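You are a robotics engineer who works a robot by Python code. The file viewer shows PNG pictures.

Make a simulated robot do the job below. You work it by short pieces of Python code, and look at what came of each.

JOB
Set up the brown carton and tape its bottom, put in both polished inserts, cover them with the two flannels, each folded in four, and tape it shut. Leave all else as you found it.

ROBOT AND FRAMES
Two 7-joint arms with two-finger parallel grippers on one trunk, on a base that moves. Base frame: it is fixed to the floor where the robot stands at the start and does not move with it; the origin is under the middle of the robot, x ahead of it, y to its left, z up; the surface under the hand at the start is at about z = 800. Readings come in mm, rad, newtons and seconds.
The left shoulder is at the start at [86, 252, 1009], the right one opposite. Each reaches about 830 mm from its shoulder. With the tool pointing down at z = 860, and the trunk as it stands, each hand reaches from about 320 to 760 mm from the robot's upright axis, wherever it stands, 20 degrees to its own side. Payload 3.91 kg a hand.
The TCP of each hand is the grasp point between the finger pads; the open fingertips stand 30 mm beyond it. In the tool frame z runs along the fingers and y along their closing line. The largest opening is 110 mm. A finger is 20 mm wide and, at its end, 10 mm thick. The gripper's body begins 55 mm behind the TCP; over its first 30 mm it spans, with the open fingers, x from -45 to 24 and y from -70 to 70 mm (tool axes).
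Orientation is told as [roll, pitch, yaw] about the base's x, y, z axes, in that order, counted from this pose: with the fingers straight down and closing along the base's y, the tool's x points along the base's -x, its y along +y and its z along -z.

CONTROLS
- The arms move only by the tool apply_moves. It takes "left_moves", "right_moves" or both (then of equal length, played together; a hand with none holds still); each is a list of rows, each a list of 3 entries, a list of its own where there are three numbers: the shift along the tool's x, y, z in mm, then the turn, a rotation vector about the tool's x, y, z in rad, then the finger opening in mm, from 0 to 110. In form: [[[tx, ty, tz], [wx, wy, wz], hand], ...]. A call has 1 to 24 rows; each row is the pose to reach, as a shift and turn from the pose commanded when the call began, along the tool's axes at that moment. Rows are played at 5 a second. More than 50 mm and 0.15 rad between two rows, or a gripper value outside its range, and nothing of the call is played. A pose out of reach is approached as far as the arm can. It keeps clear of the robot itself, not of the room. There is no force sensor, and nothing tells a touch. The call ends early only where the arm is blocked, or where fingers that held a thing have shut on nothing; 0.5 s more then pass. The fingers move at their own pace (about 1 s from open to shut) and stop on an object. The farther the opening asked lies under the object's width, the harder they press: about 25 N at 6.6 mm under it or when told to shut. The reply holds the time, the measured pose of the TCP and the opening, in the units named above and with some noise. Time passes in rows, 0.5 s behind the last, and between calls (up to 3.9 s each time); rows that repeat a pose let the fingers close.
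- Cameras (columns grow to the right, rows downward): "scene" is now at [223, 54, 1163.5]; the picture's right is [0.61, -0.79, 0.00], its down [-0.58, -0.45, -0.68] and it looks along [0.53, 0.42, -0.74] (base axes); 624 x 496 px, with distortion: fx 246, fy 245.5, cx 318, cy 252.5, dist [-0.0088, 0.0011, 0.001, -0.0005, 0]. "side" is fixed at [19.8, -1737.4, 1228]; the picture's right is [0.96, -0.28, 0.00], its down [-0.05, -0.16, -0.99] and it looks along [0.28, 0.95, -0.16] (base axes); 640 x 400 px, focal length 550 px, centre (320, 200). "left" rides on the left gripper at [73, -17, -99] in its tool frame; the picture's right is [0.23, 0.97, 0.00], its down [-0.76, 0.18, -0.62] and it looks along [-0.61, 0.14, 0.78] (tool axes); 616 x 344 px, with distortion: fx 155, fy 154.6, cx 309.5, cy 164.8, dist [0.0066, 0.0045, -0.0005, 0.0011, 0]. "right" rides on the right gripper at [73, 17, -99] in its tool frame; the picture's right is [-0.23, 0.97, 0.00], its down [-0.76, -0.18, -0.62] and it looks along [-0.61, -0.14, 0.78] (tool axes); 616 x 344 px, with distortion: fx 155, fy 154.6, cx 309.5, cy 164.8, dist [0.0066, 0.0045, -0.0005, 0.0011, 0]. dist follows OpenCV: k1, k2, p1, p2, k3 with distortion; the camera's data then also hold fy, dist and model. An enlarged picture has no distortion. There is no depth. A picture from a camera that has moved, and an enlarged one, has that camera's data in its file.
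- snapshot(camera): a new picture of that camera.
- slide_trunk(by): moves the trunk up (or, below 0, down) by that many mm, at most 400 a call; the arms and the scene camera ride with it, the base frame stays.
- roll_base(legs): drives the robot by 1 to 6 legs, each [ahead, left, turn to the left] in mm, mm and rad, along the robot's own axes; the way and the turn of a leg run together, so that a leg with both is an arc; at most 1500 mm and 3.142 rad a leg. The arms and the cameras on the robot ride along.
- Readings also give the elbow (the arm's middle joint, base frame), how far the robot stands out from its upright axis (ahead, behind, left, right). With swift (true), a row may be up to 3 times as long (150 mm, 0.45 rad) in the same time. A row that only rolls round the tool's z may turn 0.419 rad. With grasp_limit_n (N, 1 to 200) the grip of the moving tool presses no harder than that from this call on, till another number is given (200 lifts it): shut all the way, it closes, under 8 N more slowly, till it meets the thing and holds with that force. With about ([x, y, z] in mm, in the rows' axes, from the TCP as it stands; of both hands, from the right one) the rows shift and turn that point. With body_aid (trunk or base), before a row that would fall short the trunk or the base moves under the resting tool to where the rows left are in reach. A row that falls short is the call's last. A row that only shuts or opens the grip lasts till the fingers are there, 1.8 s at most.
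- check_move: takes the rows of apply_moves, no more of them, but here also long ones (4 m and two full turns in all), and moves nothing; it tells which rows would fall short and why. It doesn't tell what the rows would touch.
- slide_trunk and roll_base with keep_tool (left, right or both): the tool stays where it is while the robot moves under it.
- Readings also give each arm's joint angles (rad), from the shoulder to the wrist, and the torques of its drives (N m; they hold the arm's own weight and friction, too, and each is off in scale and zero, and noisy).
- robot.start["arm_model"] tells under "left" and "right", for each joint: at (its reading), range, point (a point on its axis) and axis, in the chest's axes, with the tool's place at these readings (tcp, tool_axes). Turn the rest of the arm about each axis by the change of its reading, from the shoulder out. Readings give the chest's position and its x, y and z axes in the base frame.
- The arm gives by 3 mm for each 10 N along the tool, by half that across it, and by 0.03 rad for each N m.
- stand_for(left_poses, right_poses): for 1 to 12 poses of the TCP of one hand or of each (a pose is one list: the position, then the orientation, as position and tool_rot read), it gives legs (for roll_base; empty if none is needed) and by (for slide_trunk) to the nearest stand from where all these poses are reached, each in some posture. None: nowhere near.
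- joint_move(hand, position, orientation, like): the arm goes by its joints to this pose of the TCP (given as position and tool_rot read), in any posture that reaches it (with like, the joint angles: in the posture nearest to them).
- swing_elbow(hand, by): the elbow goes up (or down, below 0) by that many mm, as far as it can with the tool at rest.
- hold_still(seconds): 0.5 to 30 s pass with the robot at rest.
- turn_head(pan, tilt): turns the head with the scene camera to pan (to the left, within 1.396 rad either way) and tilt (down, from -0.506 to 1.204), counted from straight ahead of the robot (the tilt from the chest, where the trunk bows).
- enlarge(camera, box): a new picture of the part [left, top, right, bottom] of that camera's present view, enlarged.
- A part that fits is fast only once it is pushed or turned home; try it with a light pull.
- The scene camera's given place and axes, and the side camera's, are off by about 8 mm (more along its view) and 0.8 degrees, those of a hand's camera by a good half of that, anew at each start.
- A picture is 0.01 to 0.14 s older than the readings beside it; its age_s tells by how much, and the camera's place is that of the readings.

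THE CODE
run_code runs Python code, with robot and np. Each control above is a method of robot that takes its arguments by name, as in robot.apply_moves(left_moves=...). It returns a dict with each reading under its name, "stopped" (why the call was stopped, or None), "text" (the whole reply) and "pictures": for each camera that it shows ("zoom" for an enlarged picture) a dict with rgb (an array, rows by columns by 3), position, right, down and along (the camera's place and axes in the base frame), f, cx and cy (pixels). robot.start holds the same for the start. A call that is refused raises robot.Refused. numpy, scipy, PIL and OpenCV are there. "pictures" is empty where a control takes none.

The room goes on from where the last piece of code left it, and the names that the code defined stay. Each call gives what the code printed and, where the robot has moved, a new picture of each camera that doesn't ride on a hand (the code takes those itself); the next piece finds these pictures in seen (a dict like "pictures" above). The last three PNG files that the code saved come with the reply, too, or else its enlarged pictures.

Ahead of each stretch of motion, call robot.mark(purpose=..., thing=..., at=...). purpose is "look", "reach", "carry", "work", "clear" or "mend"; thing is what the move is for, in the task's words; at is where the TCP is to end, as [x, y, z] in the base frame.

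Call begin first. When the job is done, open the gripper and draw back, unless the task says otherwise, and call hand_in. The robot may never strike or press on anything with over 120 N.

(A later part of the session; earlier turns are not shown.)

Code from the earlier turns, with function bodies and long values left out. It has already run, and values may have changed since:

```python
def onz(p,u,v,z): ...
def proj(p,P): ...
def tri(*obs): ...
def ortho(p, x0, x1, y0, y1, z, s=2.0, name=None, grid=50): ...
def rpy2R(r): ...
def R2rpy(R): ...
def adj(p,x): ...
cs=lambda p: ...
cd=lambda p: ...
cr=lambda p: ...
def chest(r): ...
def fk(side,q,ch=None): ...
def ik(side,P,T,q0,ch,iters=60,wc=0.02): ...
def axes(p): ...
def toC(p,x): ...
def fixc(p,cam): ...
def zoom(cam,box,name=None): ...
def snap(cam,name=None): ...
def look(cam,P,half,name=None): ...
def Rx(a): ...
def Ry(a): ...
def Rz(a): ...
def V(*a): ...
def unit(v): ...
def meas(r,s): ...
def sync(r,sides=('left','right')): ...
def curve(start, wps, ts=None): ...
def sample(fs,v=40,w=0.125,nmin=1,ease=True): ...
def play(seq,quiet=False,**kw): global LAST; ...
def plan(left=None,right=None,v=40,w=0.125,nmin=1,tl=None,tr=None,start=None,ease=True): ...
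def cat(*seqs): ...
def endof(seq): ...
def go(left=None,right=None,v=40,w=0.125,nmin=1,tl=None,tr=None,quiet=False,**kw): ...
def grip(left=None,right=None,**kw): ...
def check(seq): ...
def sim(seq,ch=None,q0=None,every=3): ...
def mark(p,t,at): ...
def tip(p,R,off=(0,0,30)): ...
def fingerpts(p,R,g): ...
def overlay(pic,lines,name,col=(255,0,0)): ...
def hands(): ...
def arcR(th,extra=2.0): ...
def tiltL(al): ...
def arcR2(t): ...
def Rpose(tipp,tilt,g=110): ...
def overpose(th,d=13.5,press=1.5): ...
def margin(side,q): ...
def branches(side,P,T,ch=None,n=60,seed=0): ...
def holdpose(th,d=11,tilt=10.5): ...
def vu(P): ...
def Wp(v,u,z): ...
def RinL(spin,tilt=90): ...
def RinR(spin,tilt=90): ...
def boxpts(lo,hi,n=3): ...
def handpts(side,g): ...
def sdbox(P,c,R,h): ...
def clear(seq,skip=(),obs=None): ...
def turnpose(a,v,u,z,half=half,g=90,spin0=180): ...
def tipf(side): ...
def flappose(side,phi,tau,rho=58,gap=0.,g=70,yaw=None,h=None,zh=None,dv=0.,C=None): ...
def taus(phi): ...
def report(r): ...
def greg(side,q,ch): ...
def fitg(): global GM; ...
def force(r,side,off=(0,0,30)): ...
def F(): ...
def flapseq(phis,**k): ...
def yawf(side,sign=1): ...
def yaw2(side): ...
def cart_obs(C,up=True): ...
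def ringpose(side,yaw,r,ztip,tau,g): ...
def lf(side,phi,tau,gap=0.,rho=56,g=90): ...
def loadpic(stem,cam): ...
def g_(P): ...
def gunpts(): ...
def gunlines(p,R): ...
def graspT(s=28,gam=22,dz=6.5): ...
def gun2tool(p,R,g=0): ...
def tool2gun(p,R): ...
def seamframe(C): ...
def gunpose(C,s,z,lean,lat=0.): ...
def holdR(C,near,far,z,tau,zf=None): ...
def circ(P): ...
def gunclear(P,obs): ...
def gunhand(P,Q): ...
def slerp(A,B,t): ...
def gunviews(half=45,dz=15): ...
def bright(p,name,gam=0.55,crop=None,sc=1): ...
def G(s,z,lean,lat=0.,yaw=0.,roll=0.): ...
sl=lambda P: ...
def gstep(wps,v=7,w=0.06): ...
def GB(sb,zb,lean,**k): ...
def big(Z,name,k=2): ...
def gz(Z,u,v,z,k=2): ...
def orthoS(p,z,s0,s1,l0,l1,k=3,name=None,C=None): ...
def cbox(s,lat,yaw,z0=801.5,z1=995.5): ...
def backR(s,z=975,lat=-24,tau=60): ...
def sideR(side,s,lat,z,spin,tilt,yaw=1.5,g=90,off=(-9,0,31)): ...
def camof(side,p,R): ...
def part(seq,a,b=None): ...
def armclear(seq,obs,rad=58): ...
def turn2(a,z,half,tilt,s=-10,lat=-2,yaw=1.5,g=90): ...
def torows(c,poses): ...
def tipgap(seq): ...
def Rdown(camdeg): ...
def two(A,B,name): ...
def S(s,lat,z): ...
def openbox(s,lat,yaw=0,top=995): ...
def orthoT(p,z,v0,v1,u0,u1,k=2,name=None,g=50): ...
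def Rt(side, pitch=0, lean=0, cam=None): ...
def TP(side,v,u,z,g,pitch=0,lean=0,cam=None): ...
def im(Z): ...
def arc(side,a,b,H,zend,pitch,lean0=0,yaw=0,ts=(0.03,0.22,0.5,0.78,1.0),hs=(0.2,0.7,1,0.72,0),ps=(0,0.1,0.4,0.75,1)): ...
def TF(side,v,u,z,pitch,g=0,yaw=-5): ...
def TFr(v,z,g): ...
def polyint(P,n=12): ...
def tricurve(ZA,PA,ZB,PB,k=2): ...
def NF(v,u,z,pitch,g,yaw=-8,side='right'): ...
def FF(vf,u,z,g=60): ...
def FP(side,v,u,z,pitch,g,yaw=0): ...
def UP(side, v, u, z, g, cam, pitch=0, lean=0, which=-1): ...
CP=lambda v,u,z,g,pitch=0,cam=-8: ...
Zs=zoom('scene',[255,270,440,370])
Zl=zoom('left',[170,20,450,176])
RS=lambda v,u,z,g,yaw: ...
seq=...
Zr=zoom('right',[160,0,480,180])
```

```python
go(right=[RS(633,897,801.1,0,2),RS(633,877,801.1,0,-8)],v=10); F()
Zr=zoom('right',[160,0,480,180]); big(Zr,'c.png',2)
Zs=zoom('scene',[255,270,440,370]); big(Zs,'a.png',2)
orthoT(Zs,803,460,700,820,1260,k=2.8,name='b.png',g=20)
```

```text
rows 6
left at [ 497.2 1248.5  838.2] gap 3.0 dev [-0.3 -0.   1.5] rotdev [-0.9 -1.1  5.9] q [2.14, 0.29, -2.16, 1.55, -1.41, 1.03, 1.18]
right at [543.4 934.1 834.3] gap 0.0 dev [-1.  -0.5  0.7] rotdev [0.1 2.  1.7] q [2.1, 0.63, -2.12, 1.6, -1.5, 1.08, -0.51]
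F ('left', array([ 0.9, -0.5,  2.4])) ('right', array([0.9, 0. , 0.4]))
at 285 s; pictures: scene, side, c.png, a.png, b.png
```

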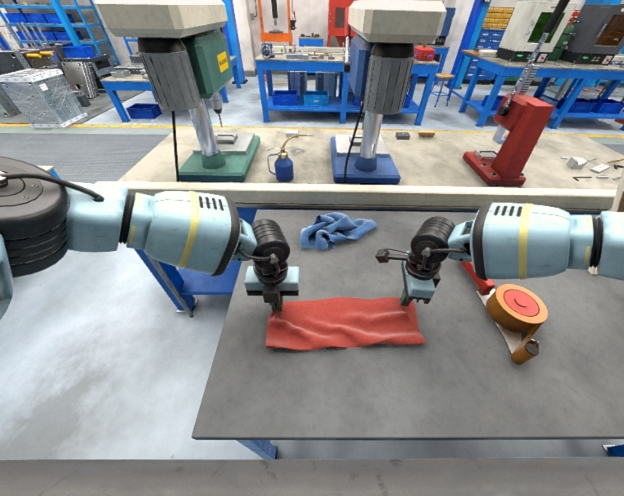

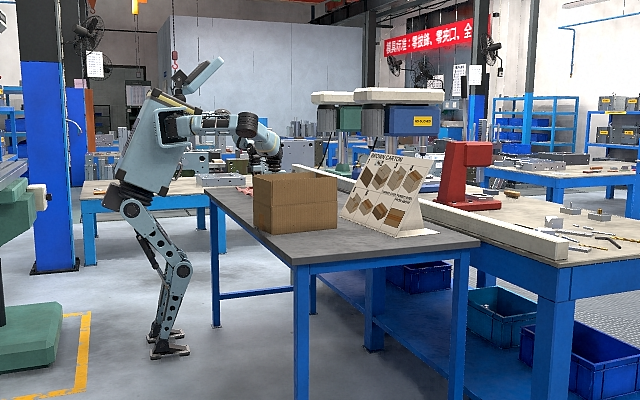

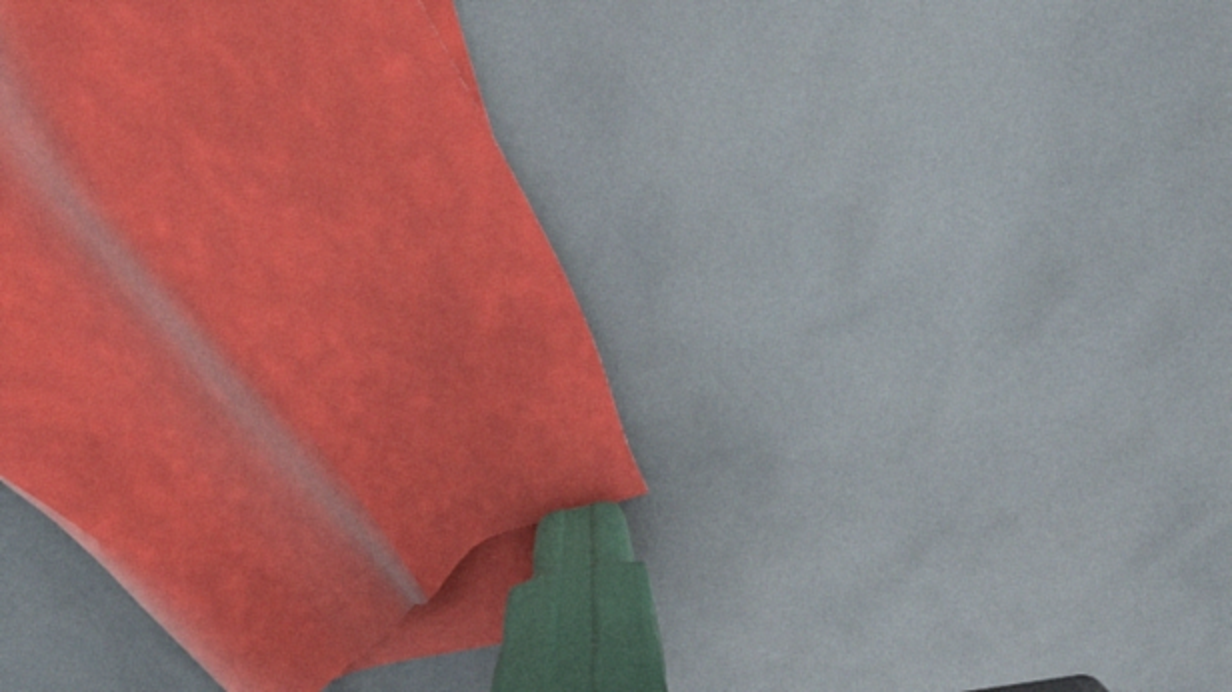

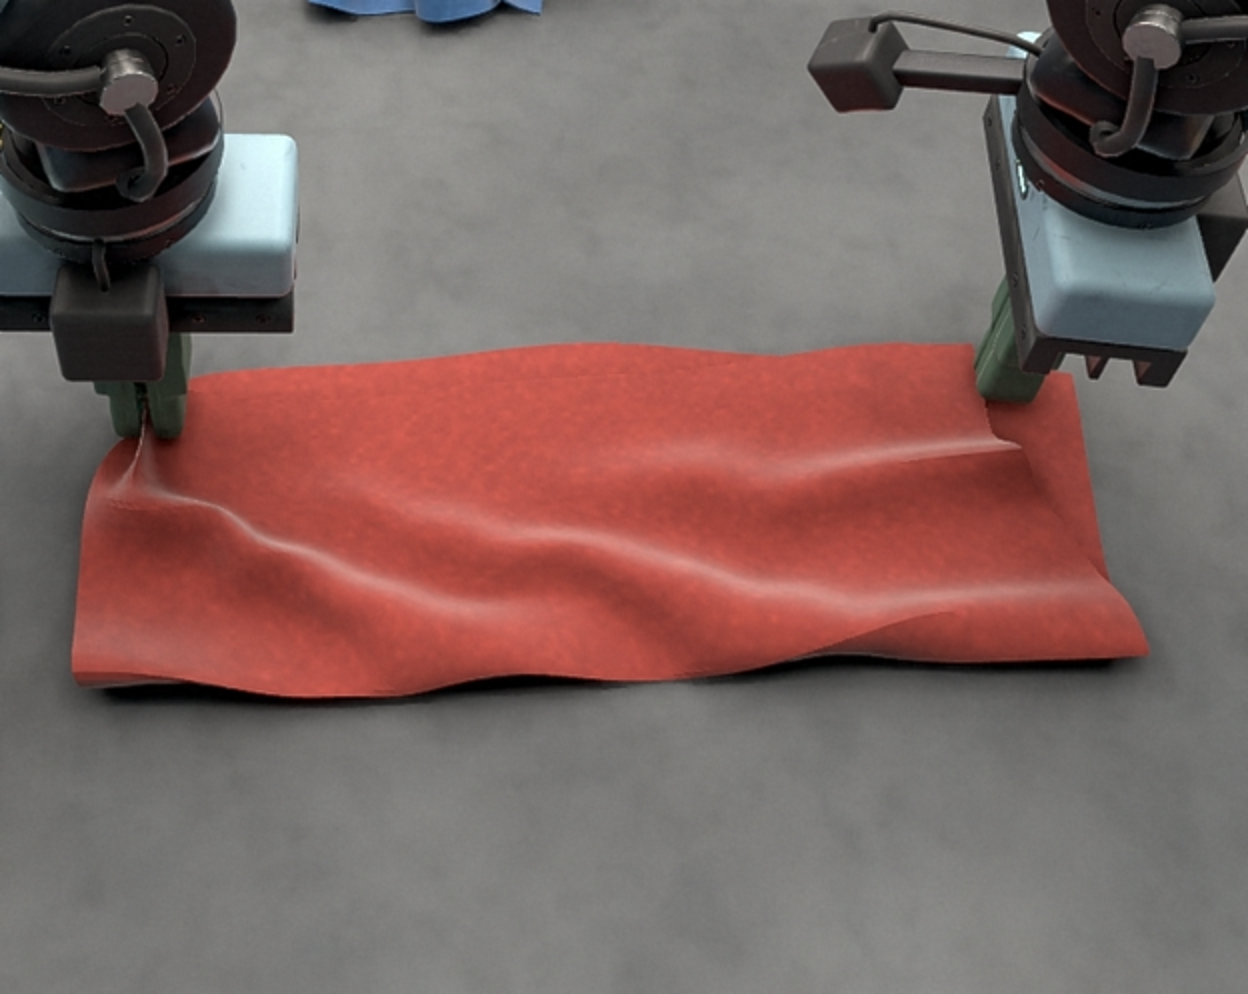

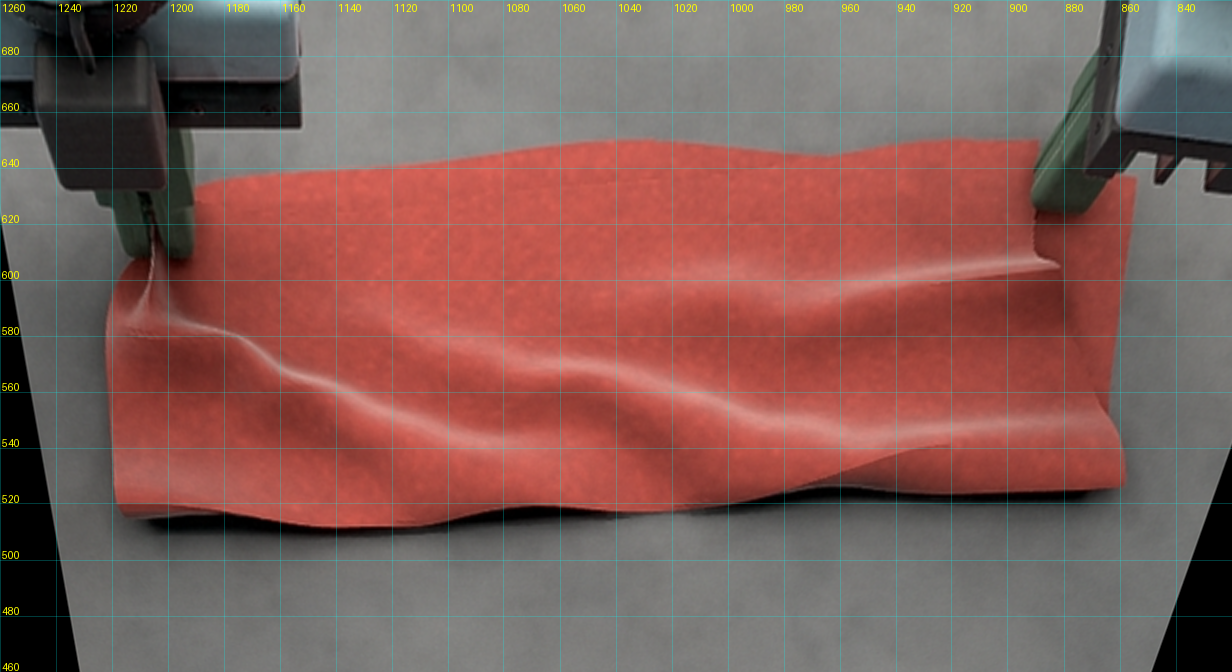

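```python
mark('mend','pink flannel',RS(631,873,801,0,-2)[0])
seq=plan(left=[CP(618,1188,816,0,0,0),CP(619,1168,816,0,0,0),CP(619,1162,804.4,0,0,0)],right=[RS(633,879,814,0,-6),RS(632,902,815,0,0),RS(632,906,801.0,0,0)],v=16)
seq=cat(seq,plan(right=[RS(631,873,801.0,0,-1)],v=10,start=endof(seq)))
play(seq); F()
Zr=zoom('right',[160,0,480,180]); big(Zr,'c.png',2)
Zs=zoom('scene',[255,270,440,370]); big(Zs,'a.png',2)
orthoT(Zs,803,460,700,820,1260,k=2.8,name='b.png',g=20)
```

```text
rows 10
left at [ 502.9 1217.   839.5] gap 3.0 dev [0.2 0.1 2.6] rotdev [-0.9 -1.1  6.9] q [2.12, 0.21, -2.13, 1.48, -1.39, 1.05, 1.2]
right at [542.3 930.7 834.1] gap 0.0 dev [-0.5  0.3  0.6] rotdev [ 5.3 -3.6 -0.5] q [2.09, 0.65, -2.1, 1.61, -1.51, 1.09, -0.62]
F ('left', array([ 1.5, -0.7,  3.6])) ('right', array([0.6, 1.3, 1.2]))
at 288 s; pictures: scene, side, c.png, a.png, b.png
```

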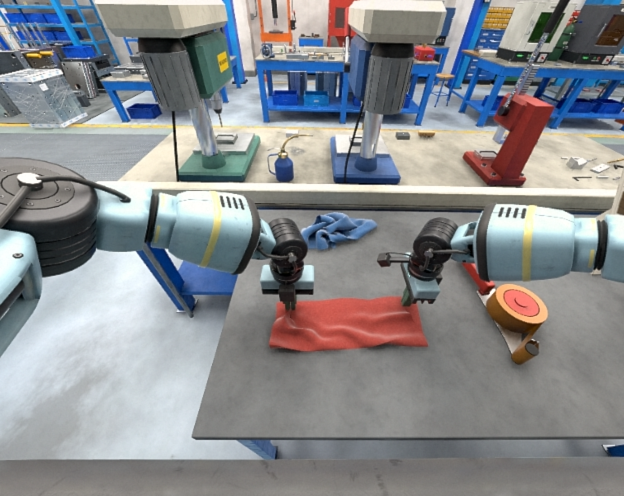

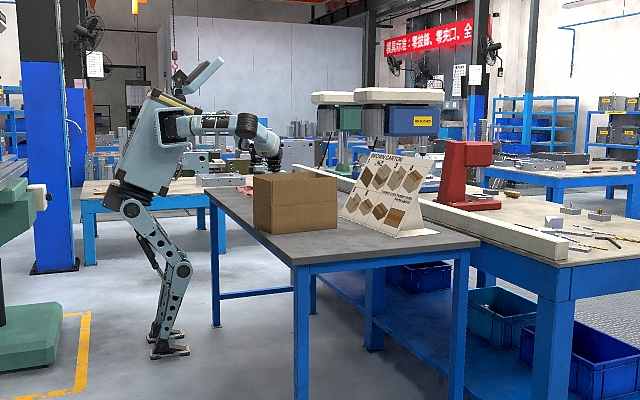

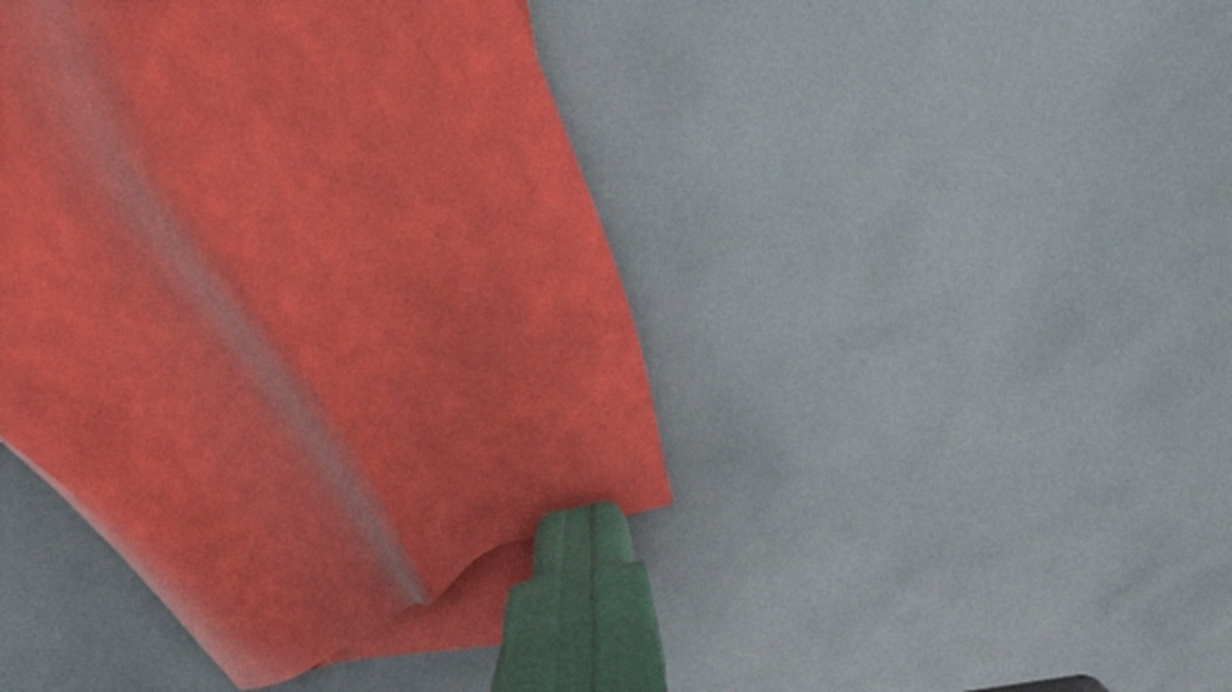

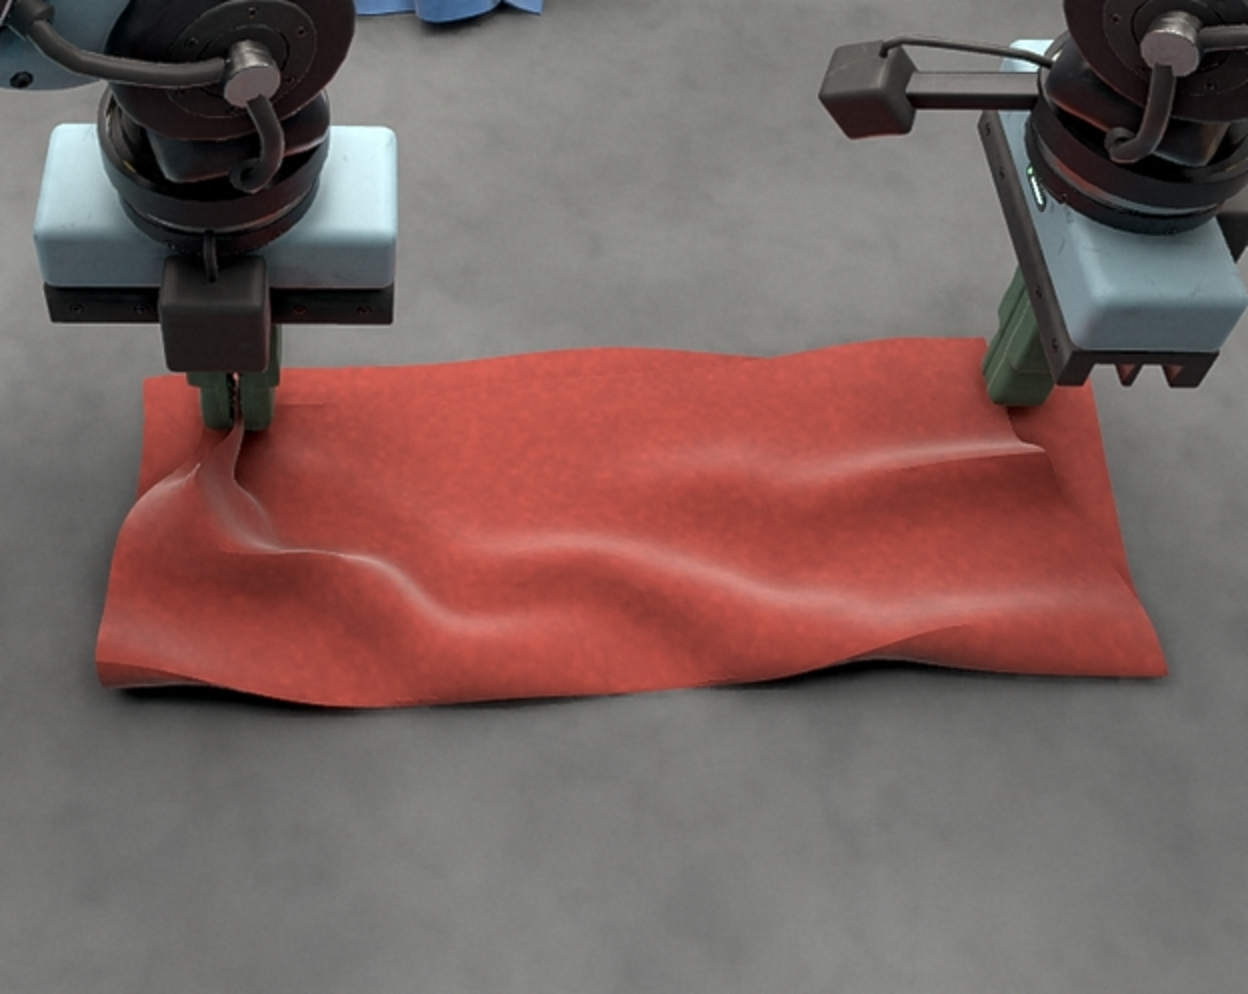

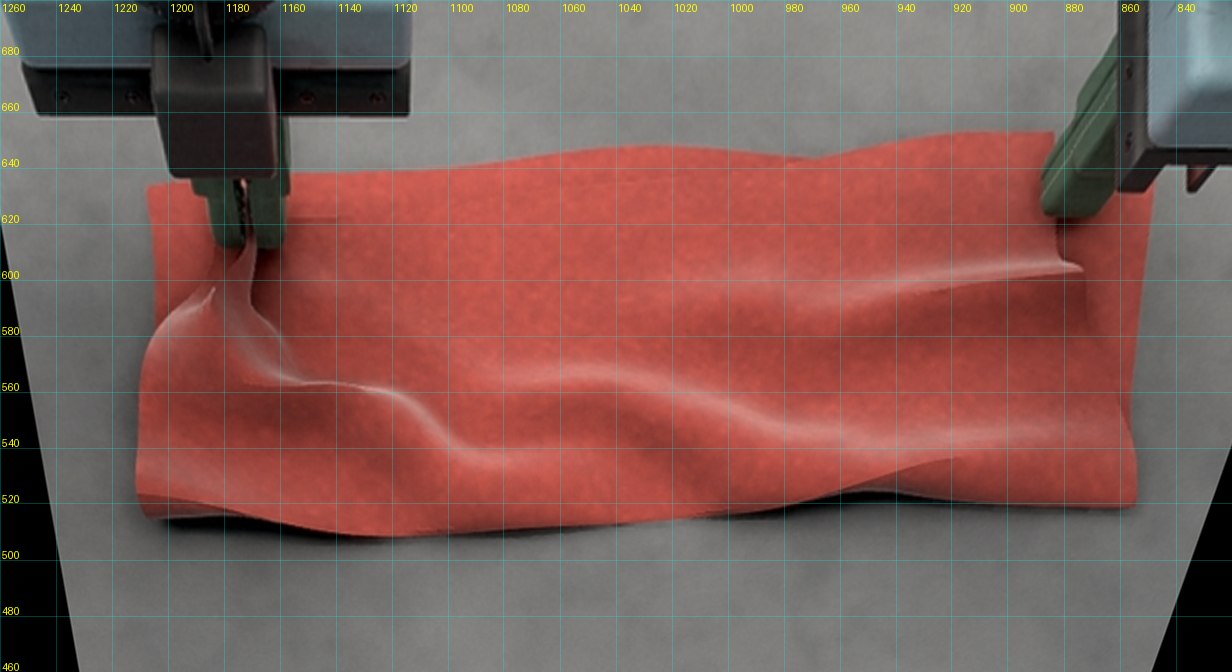

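```python
Zl=zoom('left',[230,70,450,193]); big(Zl,'a.png',2)
Zs2=zoom('scene',[260,285,335,355]); big(Zs2,'b.png',2)
Zs3=zoom('scene',[365,285,440,355]); big(Zs3,'c.png',2)
```

```text
at 288 s; pictures: a.png, b.png, c.png
```

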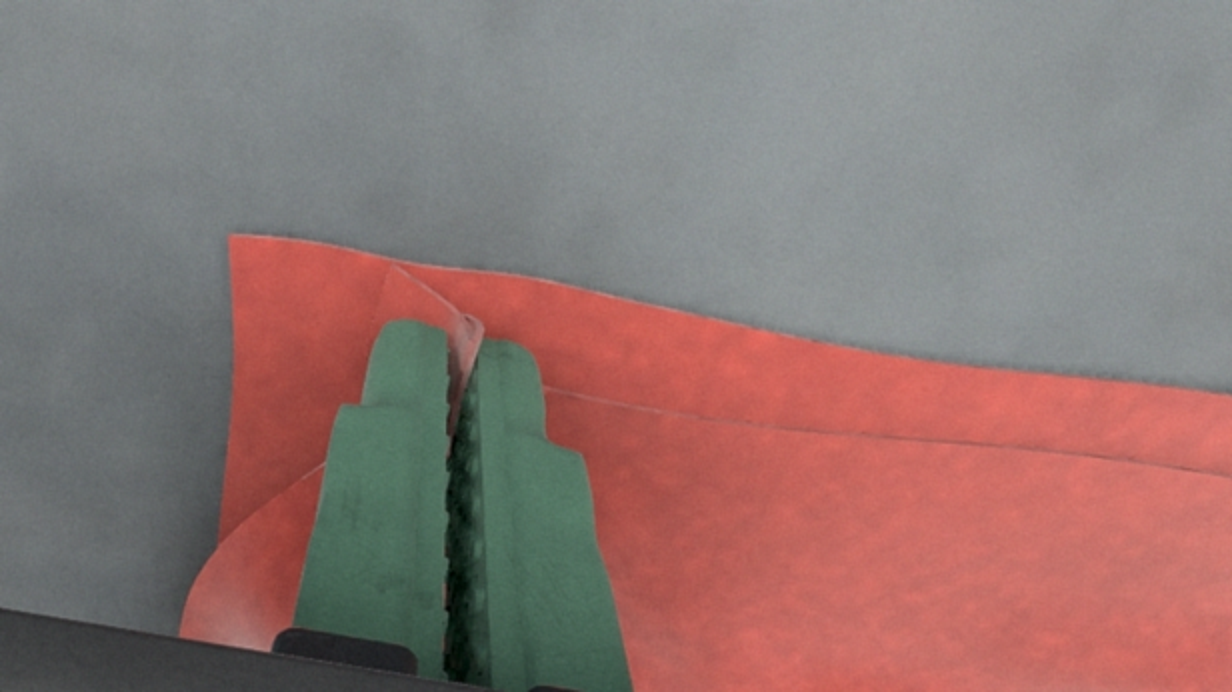

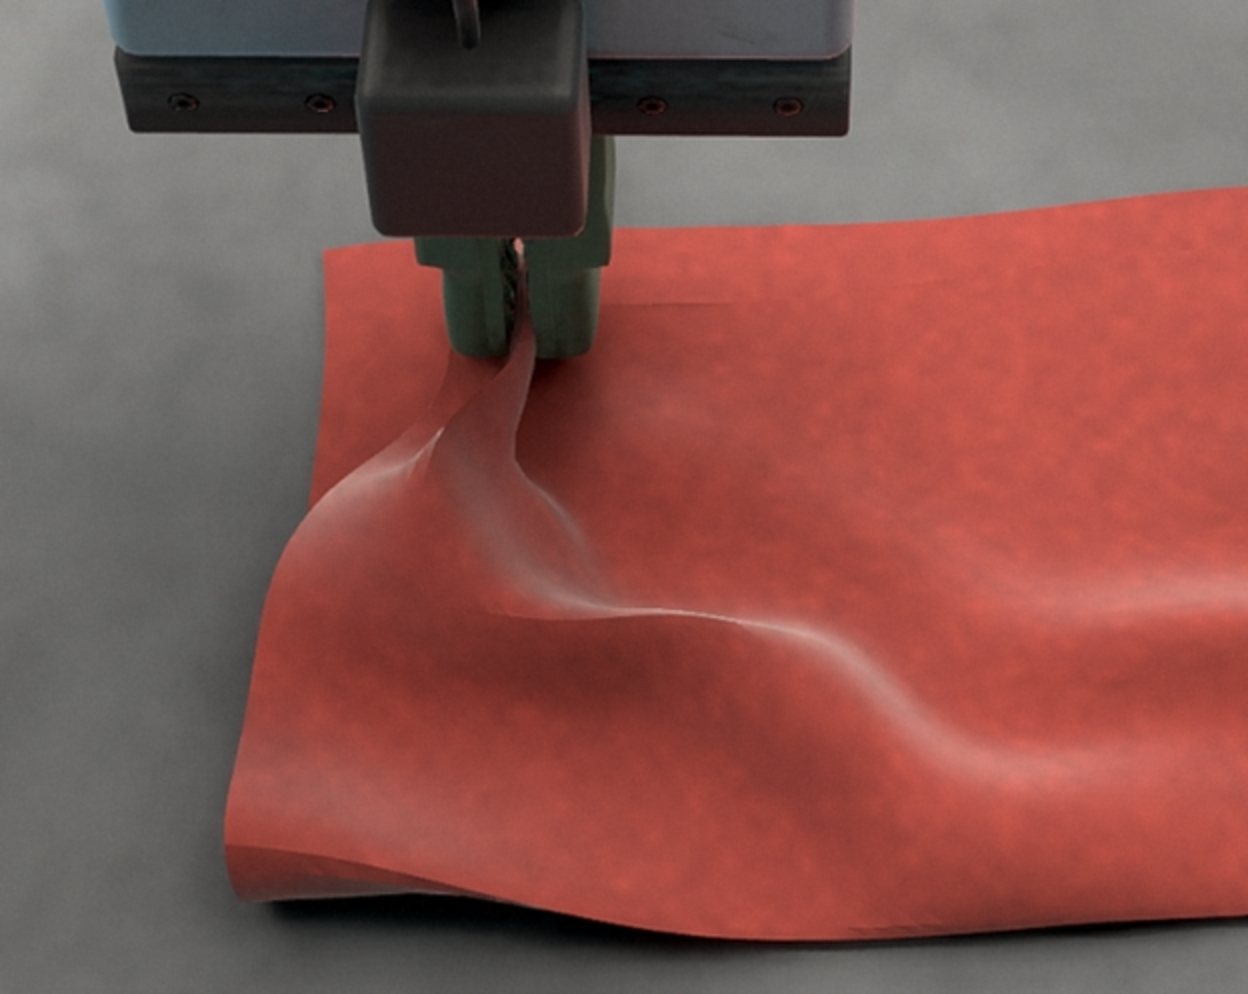

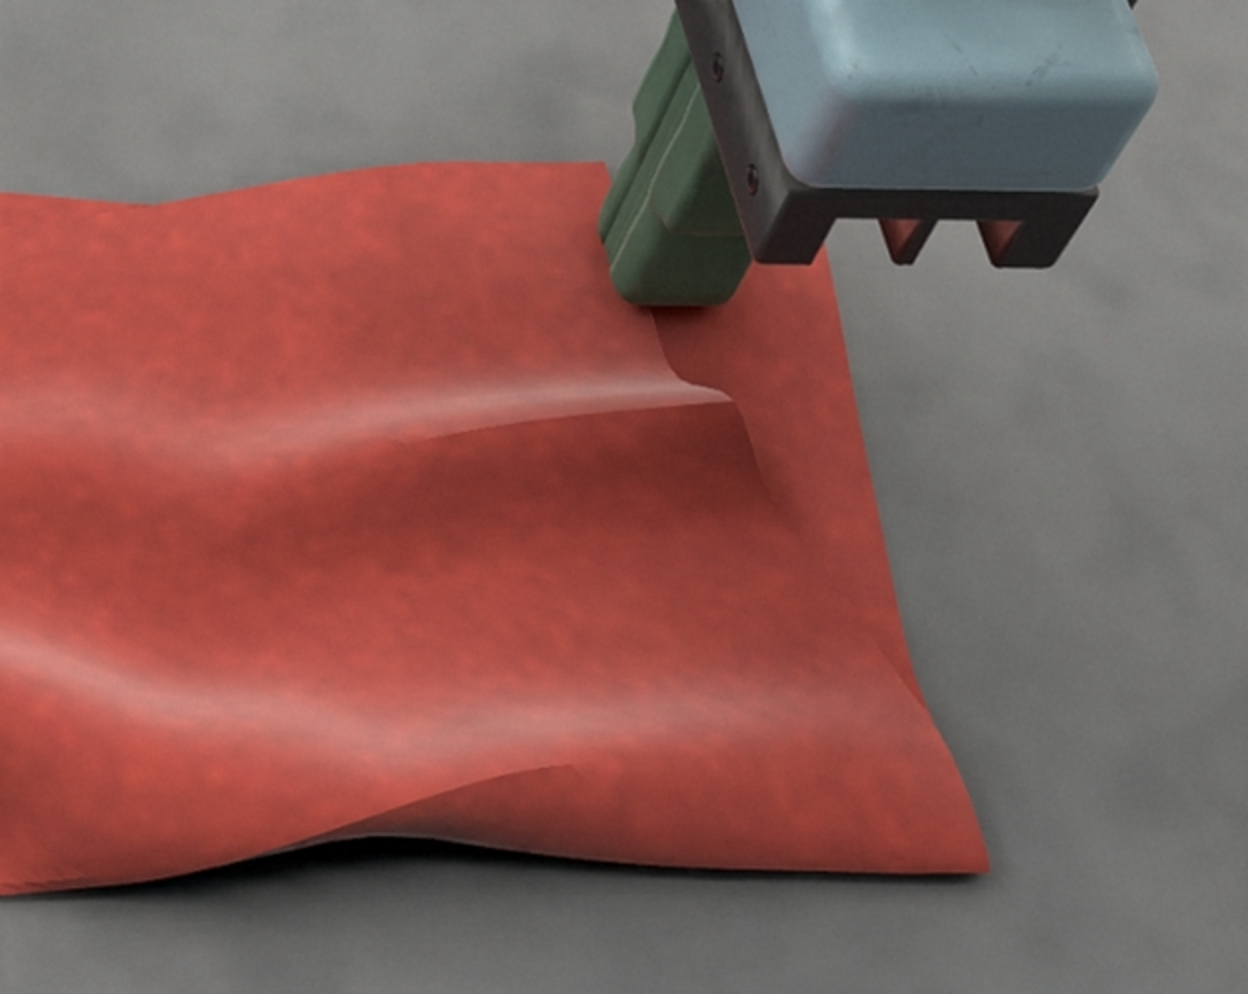

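```python
RP=lambda v,u,z,g,pitch=0,cam=0: UP('right',v,u,z,g,cam,pitch,0,+1)
mark('mend','pink flannel',RP(650,932,801,42)[0])
seq=plan(right=[RS(632,874,822,6,-8),UP('right',642,915,830,30,45,0,0,+1),RP(650,932,822,42),RP(650,932,812,42)])
sim(seq,every=4)
play(seq); F()
Zr=zoom('right',[170,40,450,196]); big(Zr,'a.png',2)
orthoT(Zr,803,590,700,830,1000,k=5,name='b.png',g=10)
```

```text
right 0 p [543. 931. 849.] err 0 0.00 [2.08, 0.67, -2.03, 1.62, -1.53, 1.15, -0.55] elbow [ 371.  706. 1162.] wrist [ 543.  931. 1039.]
right 4 p [557. 955. 862.] err 0 0.00 [1.97, 0.63, -1.84, 1.55, -1.59, 1.29, -0.07] elbow [ 378.  719. 1139.] wrist [ 557.  955. 1052.]
right 8 p [561. 967. 862.] err 0 0.00 [1.91, 0.61, -1.74, 1.52, -1.64, 1.34, 0.42] elbow [ 380.  727. 1123.] wrist [ 560.  967. 1052.]
right 12 p [558. 970. 857.] err 0 0.00 [1.86, 0.61, -1.69, 1.52, -1.68, 1.37, 0.92] elbow [ 379.  727. 1111.] wrist [ 558.  970. 1047.]
right 13 p [558. 970. 845.] err 0 0.00 [1.84, 0.6, -1.69, 1.51, -1.7, 1.35, 0.93] elbow [ 378.  729. 1104.] wrist [ 558.  970. 1035.]
rows 14
left at [ 502.9 1217.   839.5] gap 3.0 dev [0.2 0.1 2.6] rotdev [0.  0.  6.9] q [2.12, 0.21, -2.13, 1.48, -1.39, 1.05, 1.2]
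right at [557.5 969.6 844.7] gap 42.0 dev [-0.5 -0.5  0.2] rotdev [-5.  -0.5 -5.1] q [2.14, 0.51, -2.15, 1.52, -1.41, 1.07, 0.94]
F ('left', array([ 1.1, -0.5,  3.3])) ('right', array([ 1.3, -1. , -0.9]))
at 291 s; pictures: scene, side, a.png, b.png
```

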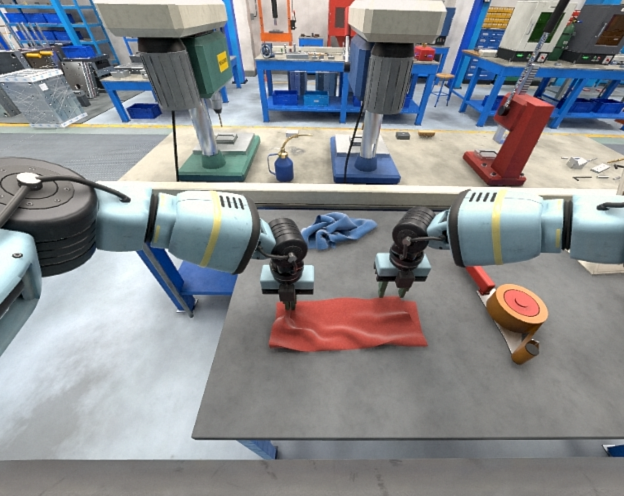

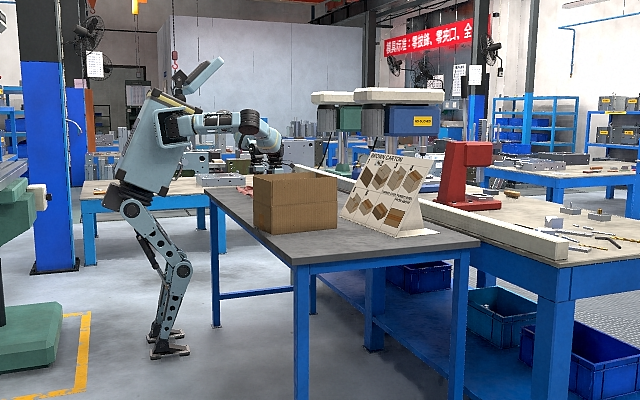

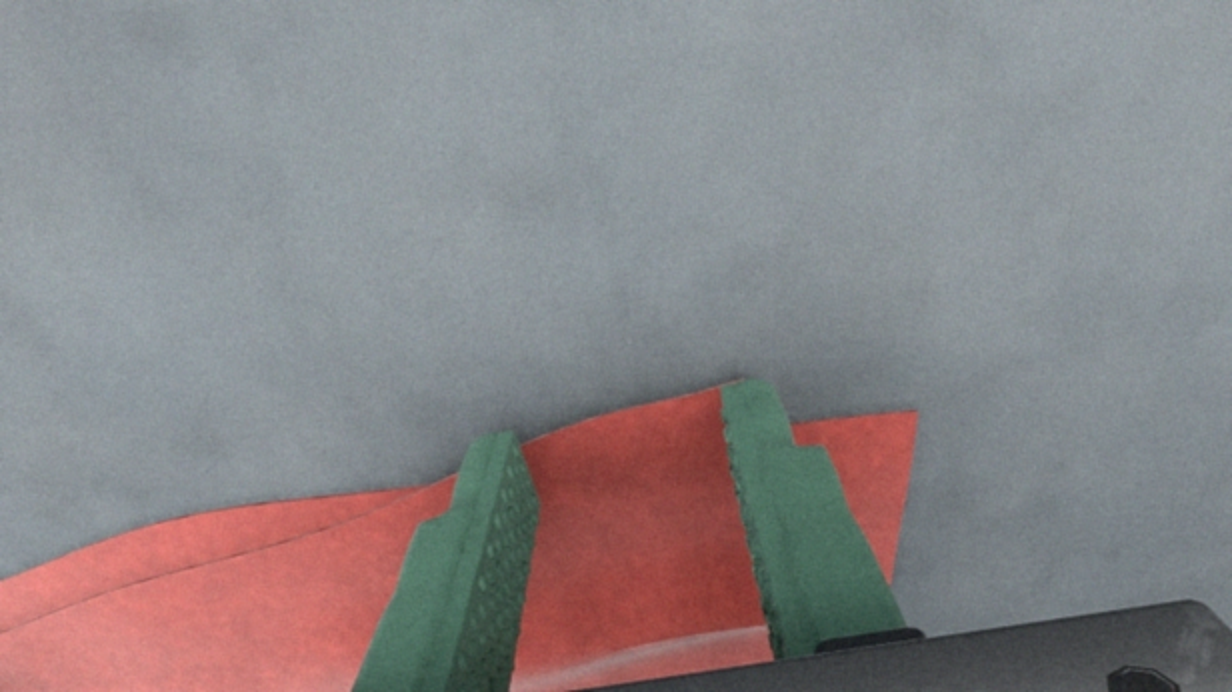

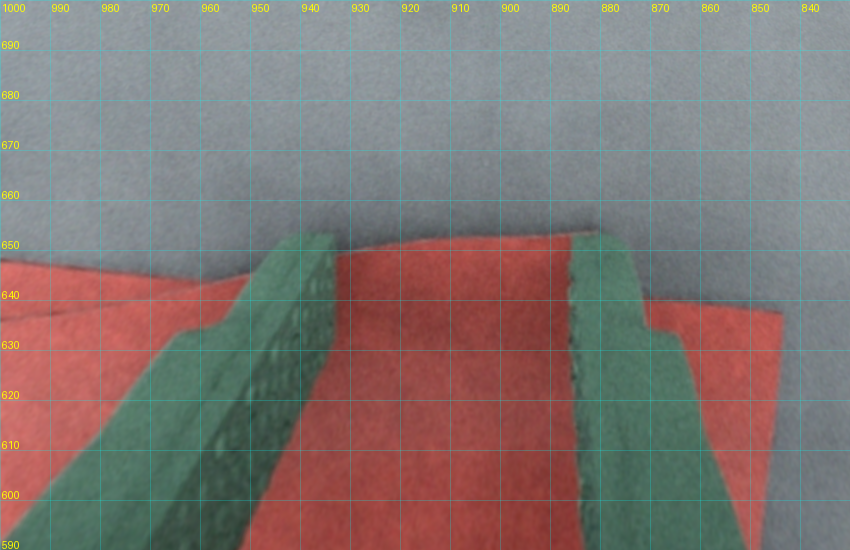

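```python
go(right=[RP(652.5,930,801.0,40,4)],v=8,nmin=3); F()
Zr=zoom('right',[200,60,420,184]); big(Zr,'a.png',2)
```

```text
rows 3
left at [ 502.8 1217.   839.5] gap 3.0 dev [0.1 0.1 2.6] rotdev [-0.9 -1.1  6.9] q [2.12, 0.21, -2.13, 1.48, -1.39, 1.05, 1.2]
right at [557.3 969.1 834.8] gap 40.5 dev [-1.  -0.   1.4] rotdev [ 0.  -0.2 -0.1] q [2.14, 0.52, -2.18, 1.57, -1.5, 1.0, 1.0]
F ('left', array([ 1.6, -0.4,  3.7])) ('right', array([1.3, 0.1, 1.6]))
at 292 s; pictures: scene, side, a.png
```

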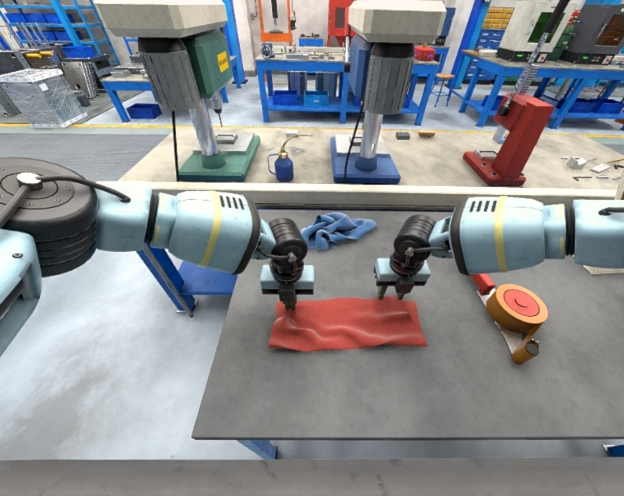

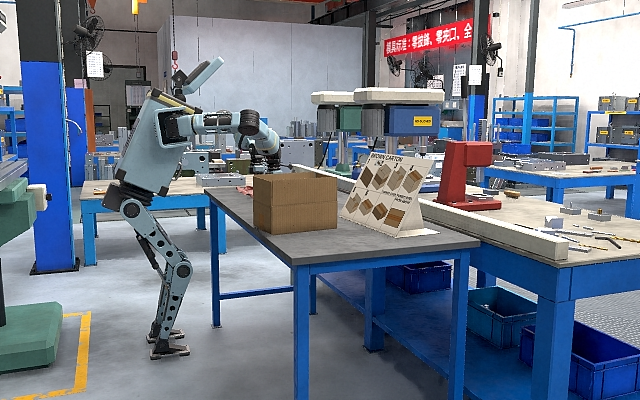

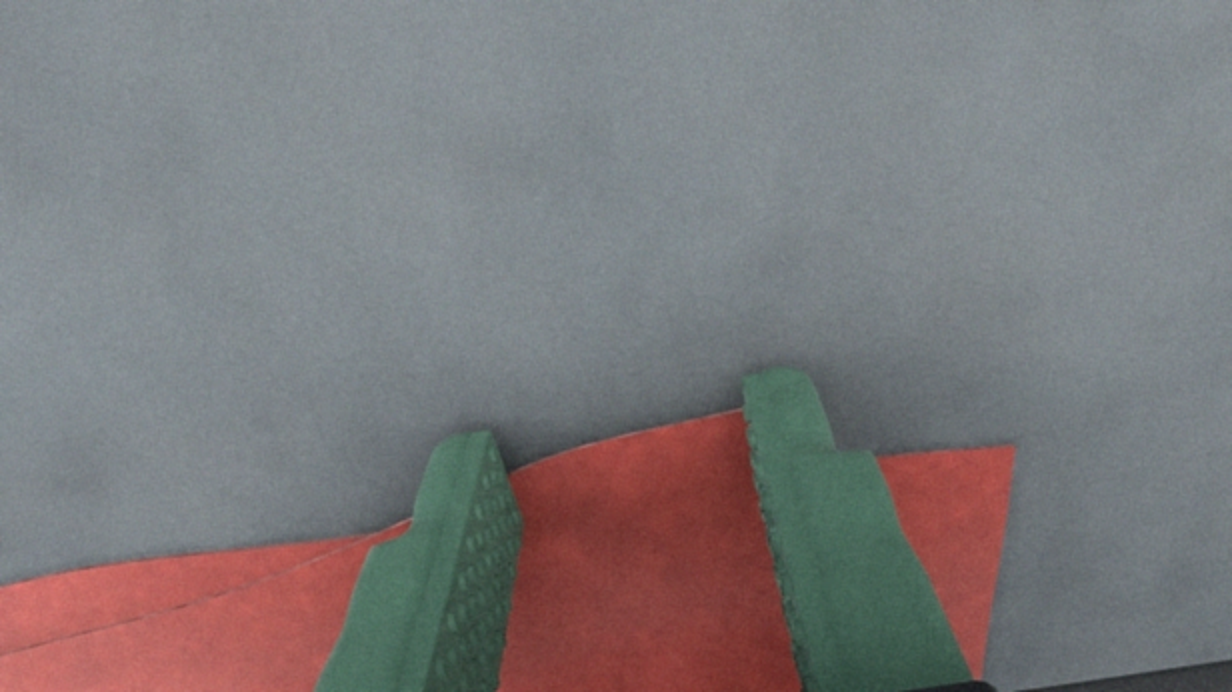

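```python
play({'right':[RP(652.5,930,800.6,g,4) for g in list(range(36,-1,-4))+[0,0,0]]}); F()
Zr=zoom('right',[200,60,420,184]); big(Zr,'a.png',2)
Zs3=zoom('scene',[365,285,440,355]); big(Zs3,'c.png',2)
```

```text
rows 13
left at [ 502.7 1217.1  839.5] gap 3.0 dev [0.  0.2 2.6] rotdev [-0.9 -1.1  6.9] q [2.12, 0.21, -2.13, 1.48, -1.39, 1.05, 1.2]
right at [555.9 988.6 834.5] gap 2.8 dev [-0.5 -0.4  1.5] rotdev [-2.  -0.4 -5.3] q [2.13, 0.48, -2.16, 1.55, -1.5, 1.0, 1.04]
F ('left', array([ 0.9, -0.2,  4.7])) ('right', array([ 1.3, -0.2,  3.9]))
at 295 s; pictures: scene, side, a.png, c.png
```

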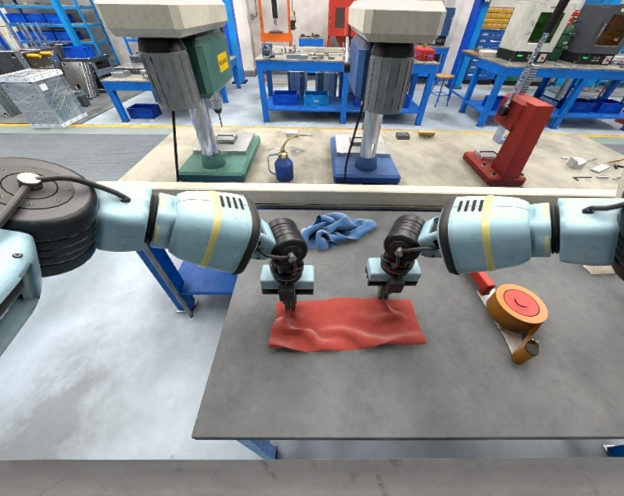

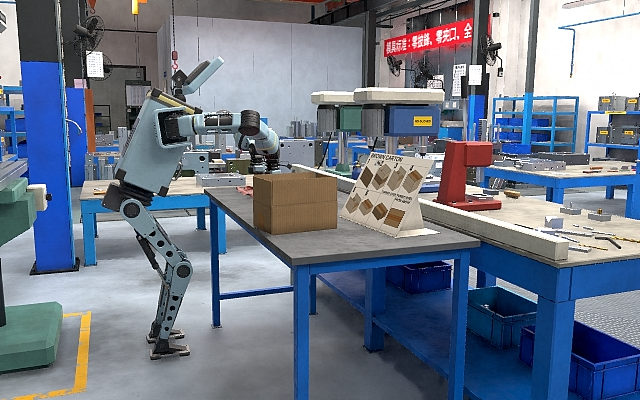

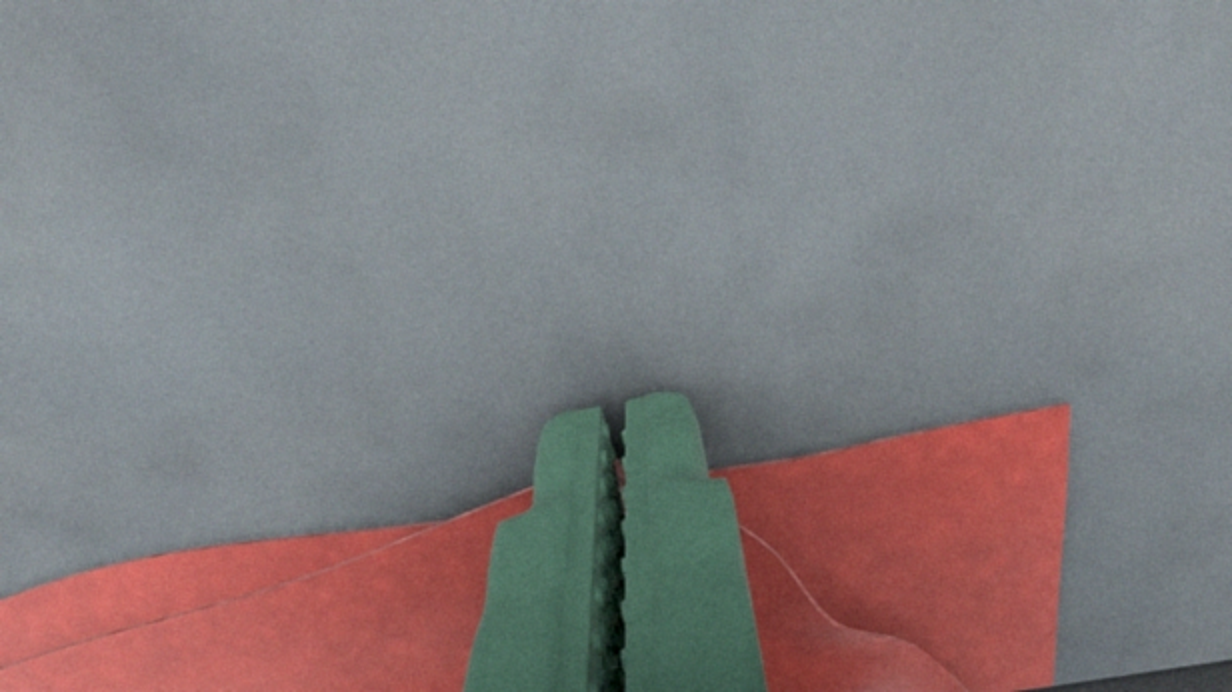

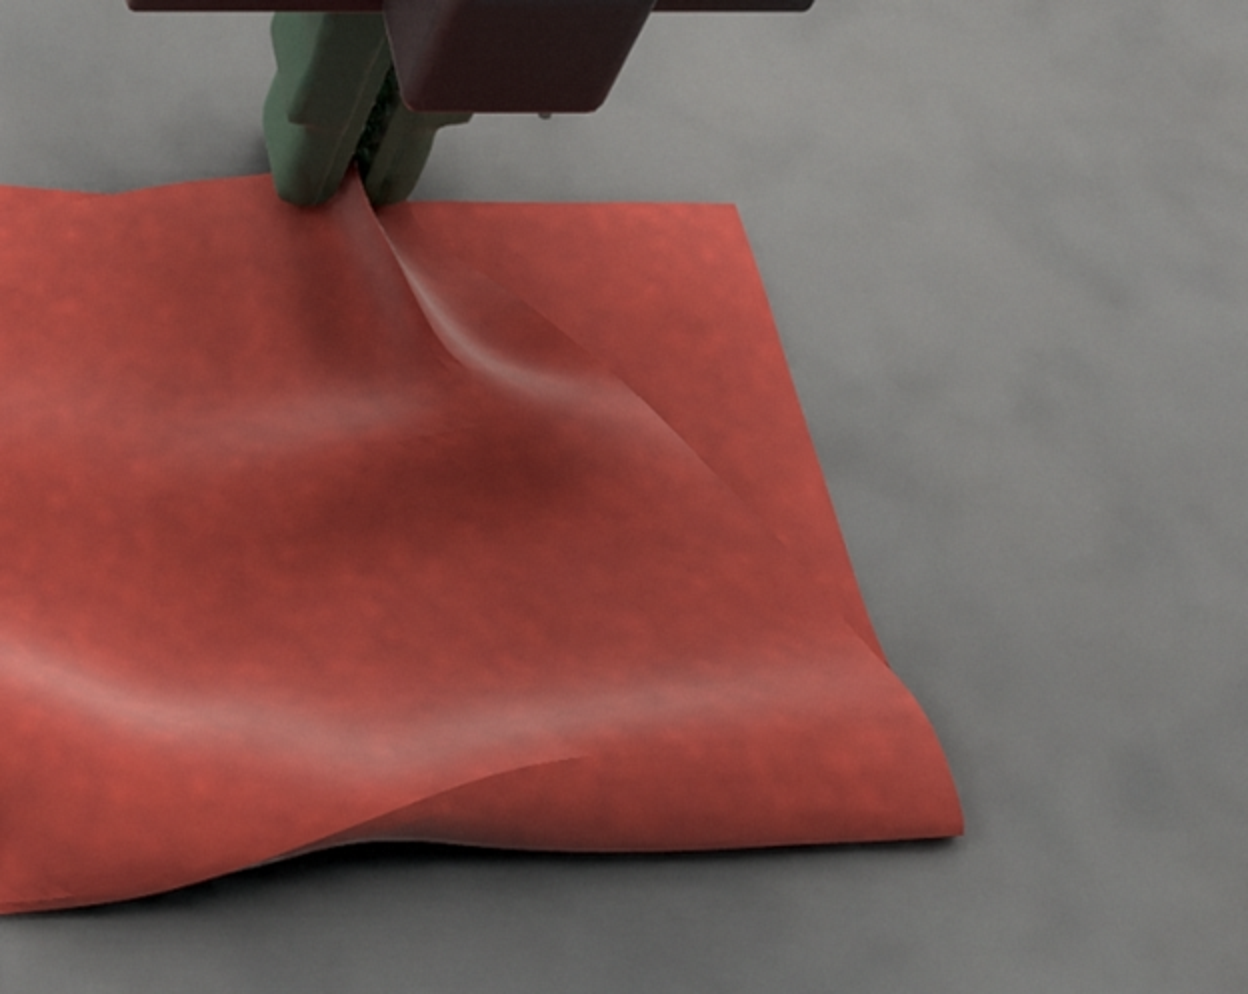

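```python
mark('mend','pink flannel',CP(520,1152,918,0,22,0)[0])
seq=plan(left=[CP(614,1160,838,0,6,0),CP(575,1155,895,0,15,0),CP(520,1152,918,0,22,0)],right=[RP(642,920,836,0,8),RP(598,904,893,0,16),RP(535,898,922,0,22)],v=30)
check(seq)
play(seq); F()
Zl=zoom('left',[230,20,560,205]); big(Zl,'a.png',2)
Zr=zoom('right',[60,20,390,205]); big(Zr,'c.png',2)
Zside=look('side',Wp(530,1100,850),90); big(Zside,'b.png',2)
```

```text
left 8 every row is in reach
right 8 every row is in reach
rows 8
left at [ 392.8 1197.7  948.1] gap 2.8 dev [-0.2  1.6 -0. ] rotdev [-0.2  2.  -0.1] q [2.52, 0.22, -2.15, 2.2, -1.81, 1.06, 2.01]
right at [432.5 945.3 952.5] gap 2.8 dev [-0.2  0.6  0.4] rotdev [ 0.  -0.   0.9] q [2.45, 0.84, -2.17, 2.38, -1.96, 1.17, 1.6]
F ('left', array([ 1. , -0.7, -0.9])) ('right', array([ 1. ,  0.9, -0.4]))
at 297 s; pictures: scene, side, a.png, c.png, b.png
```

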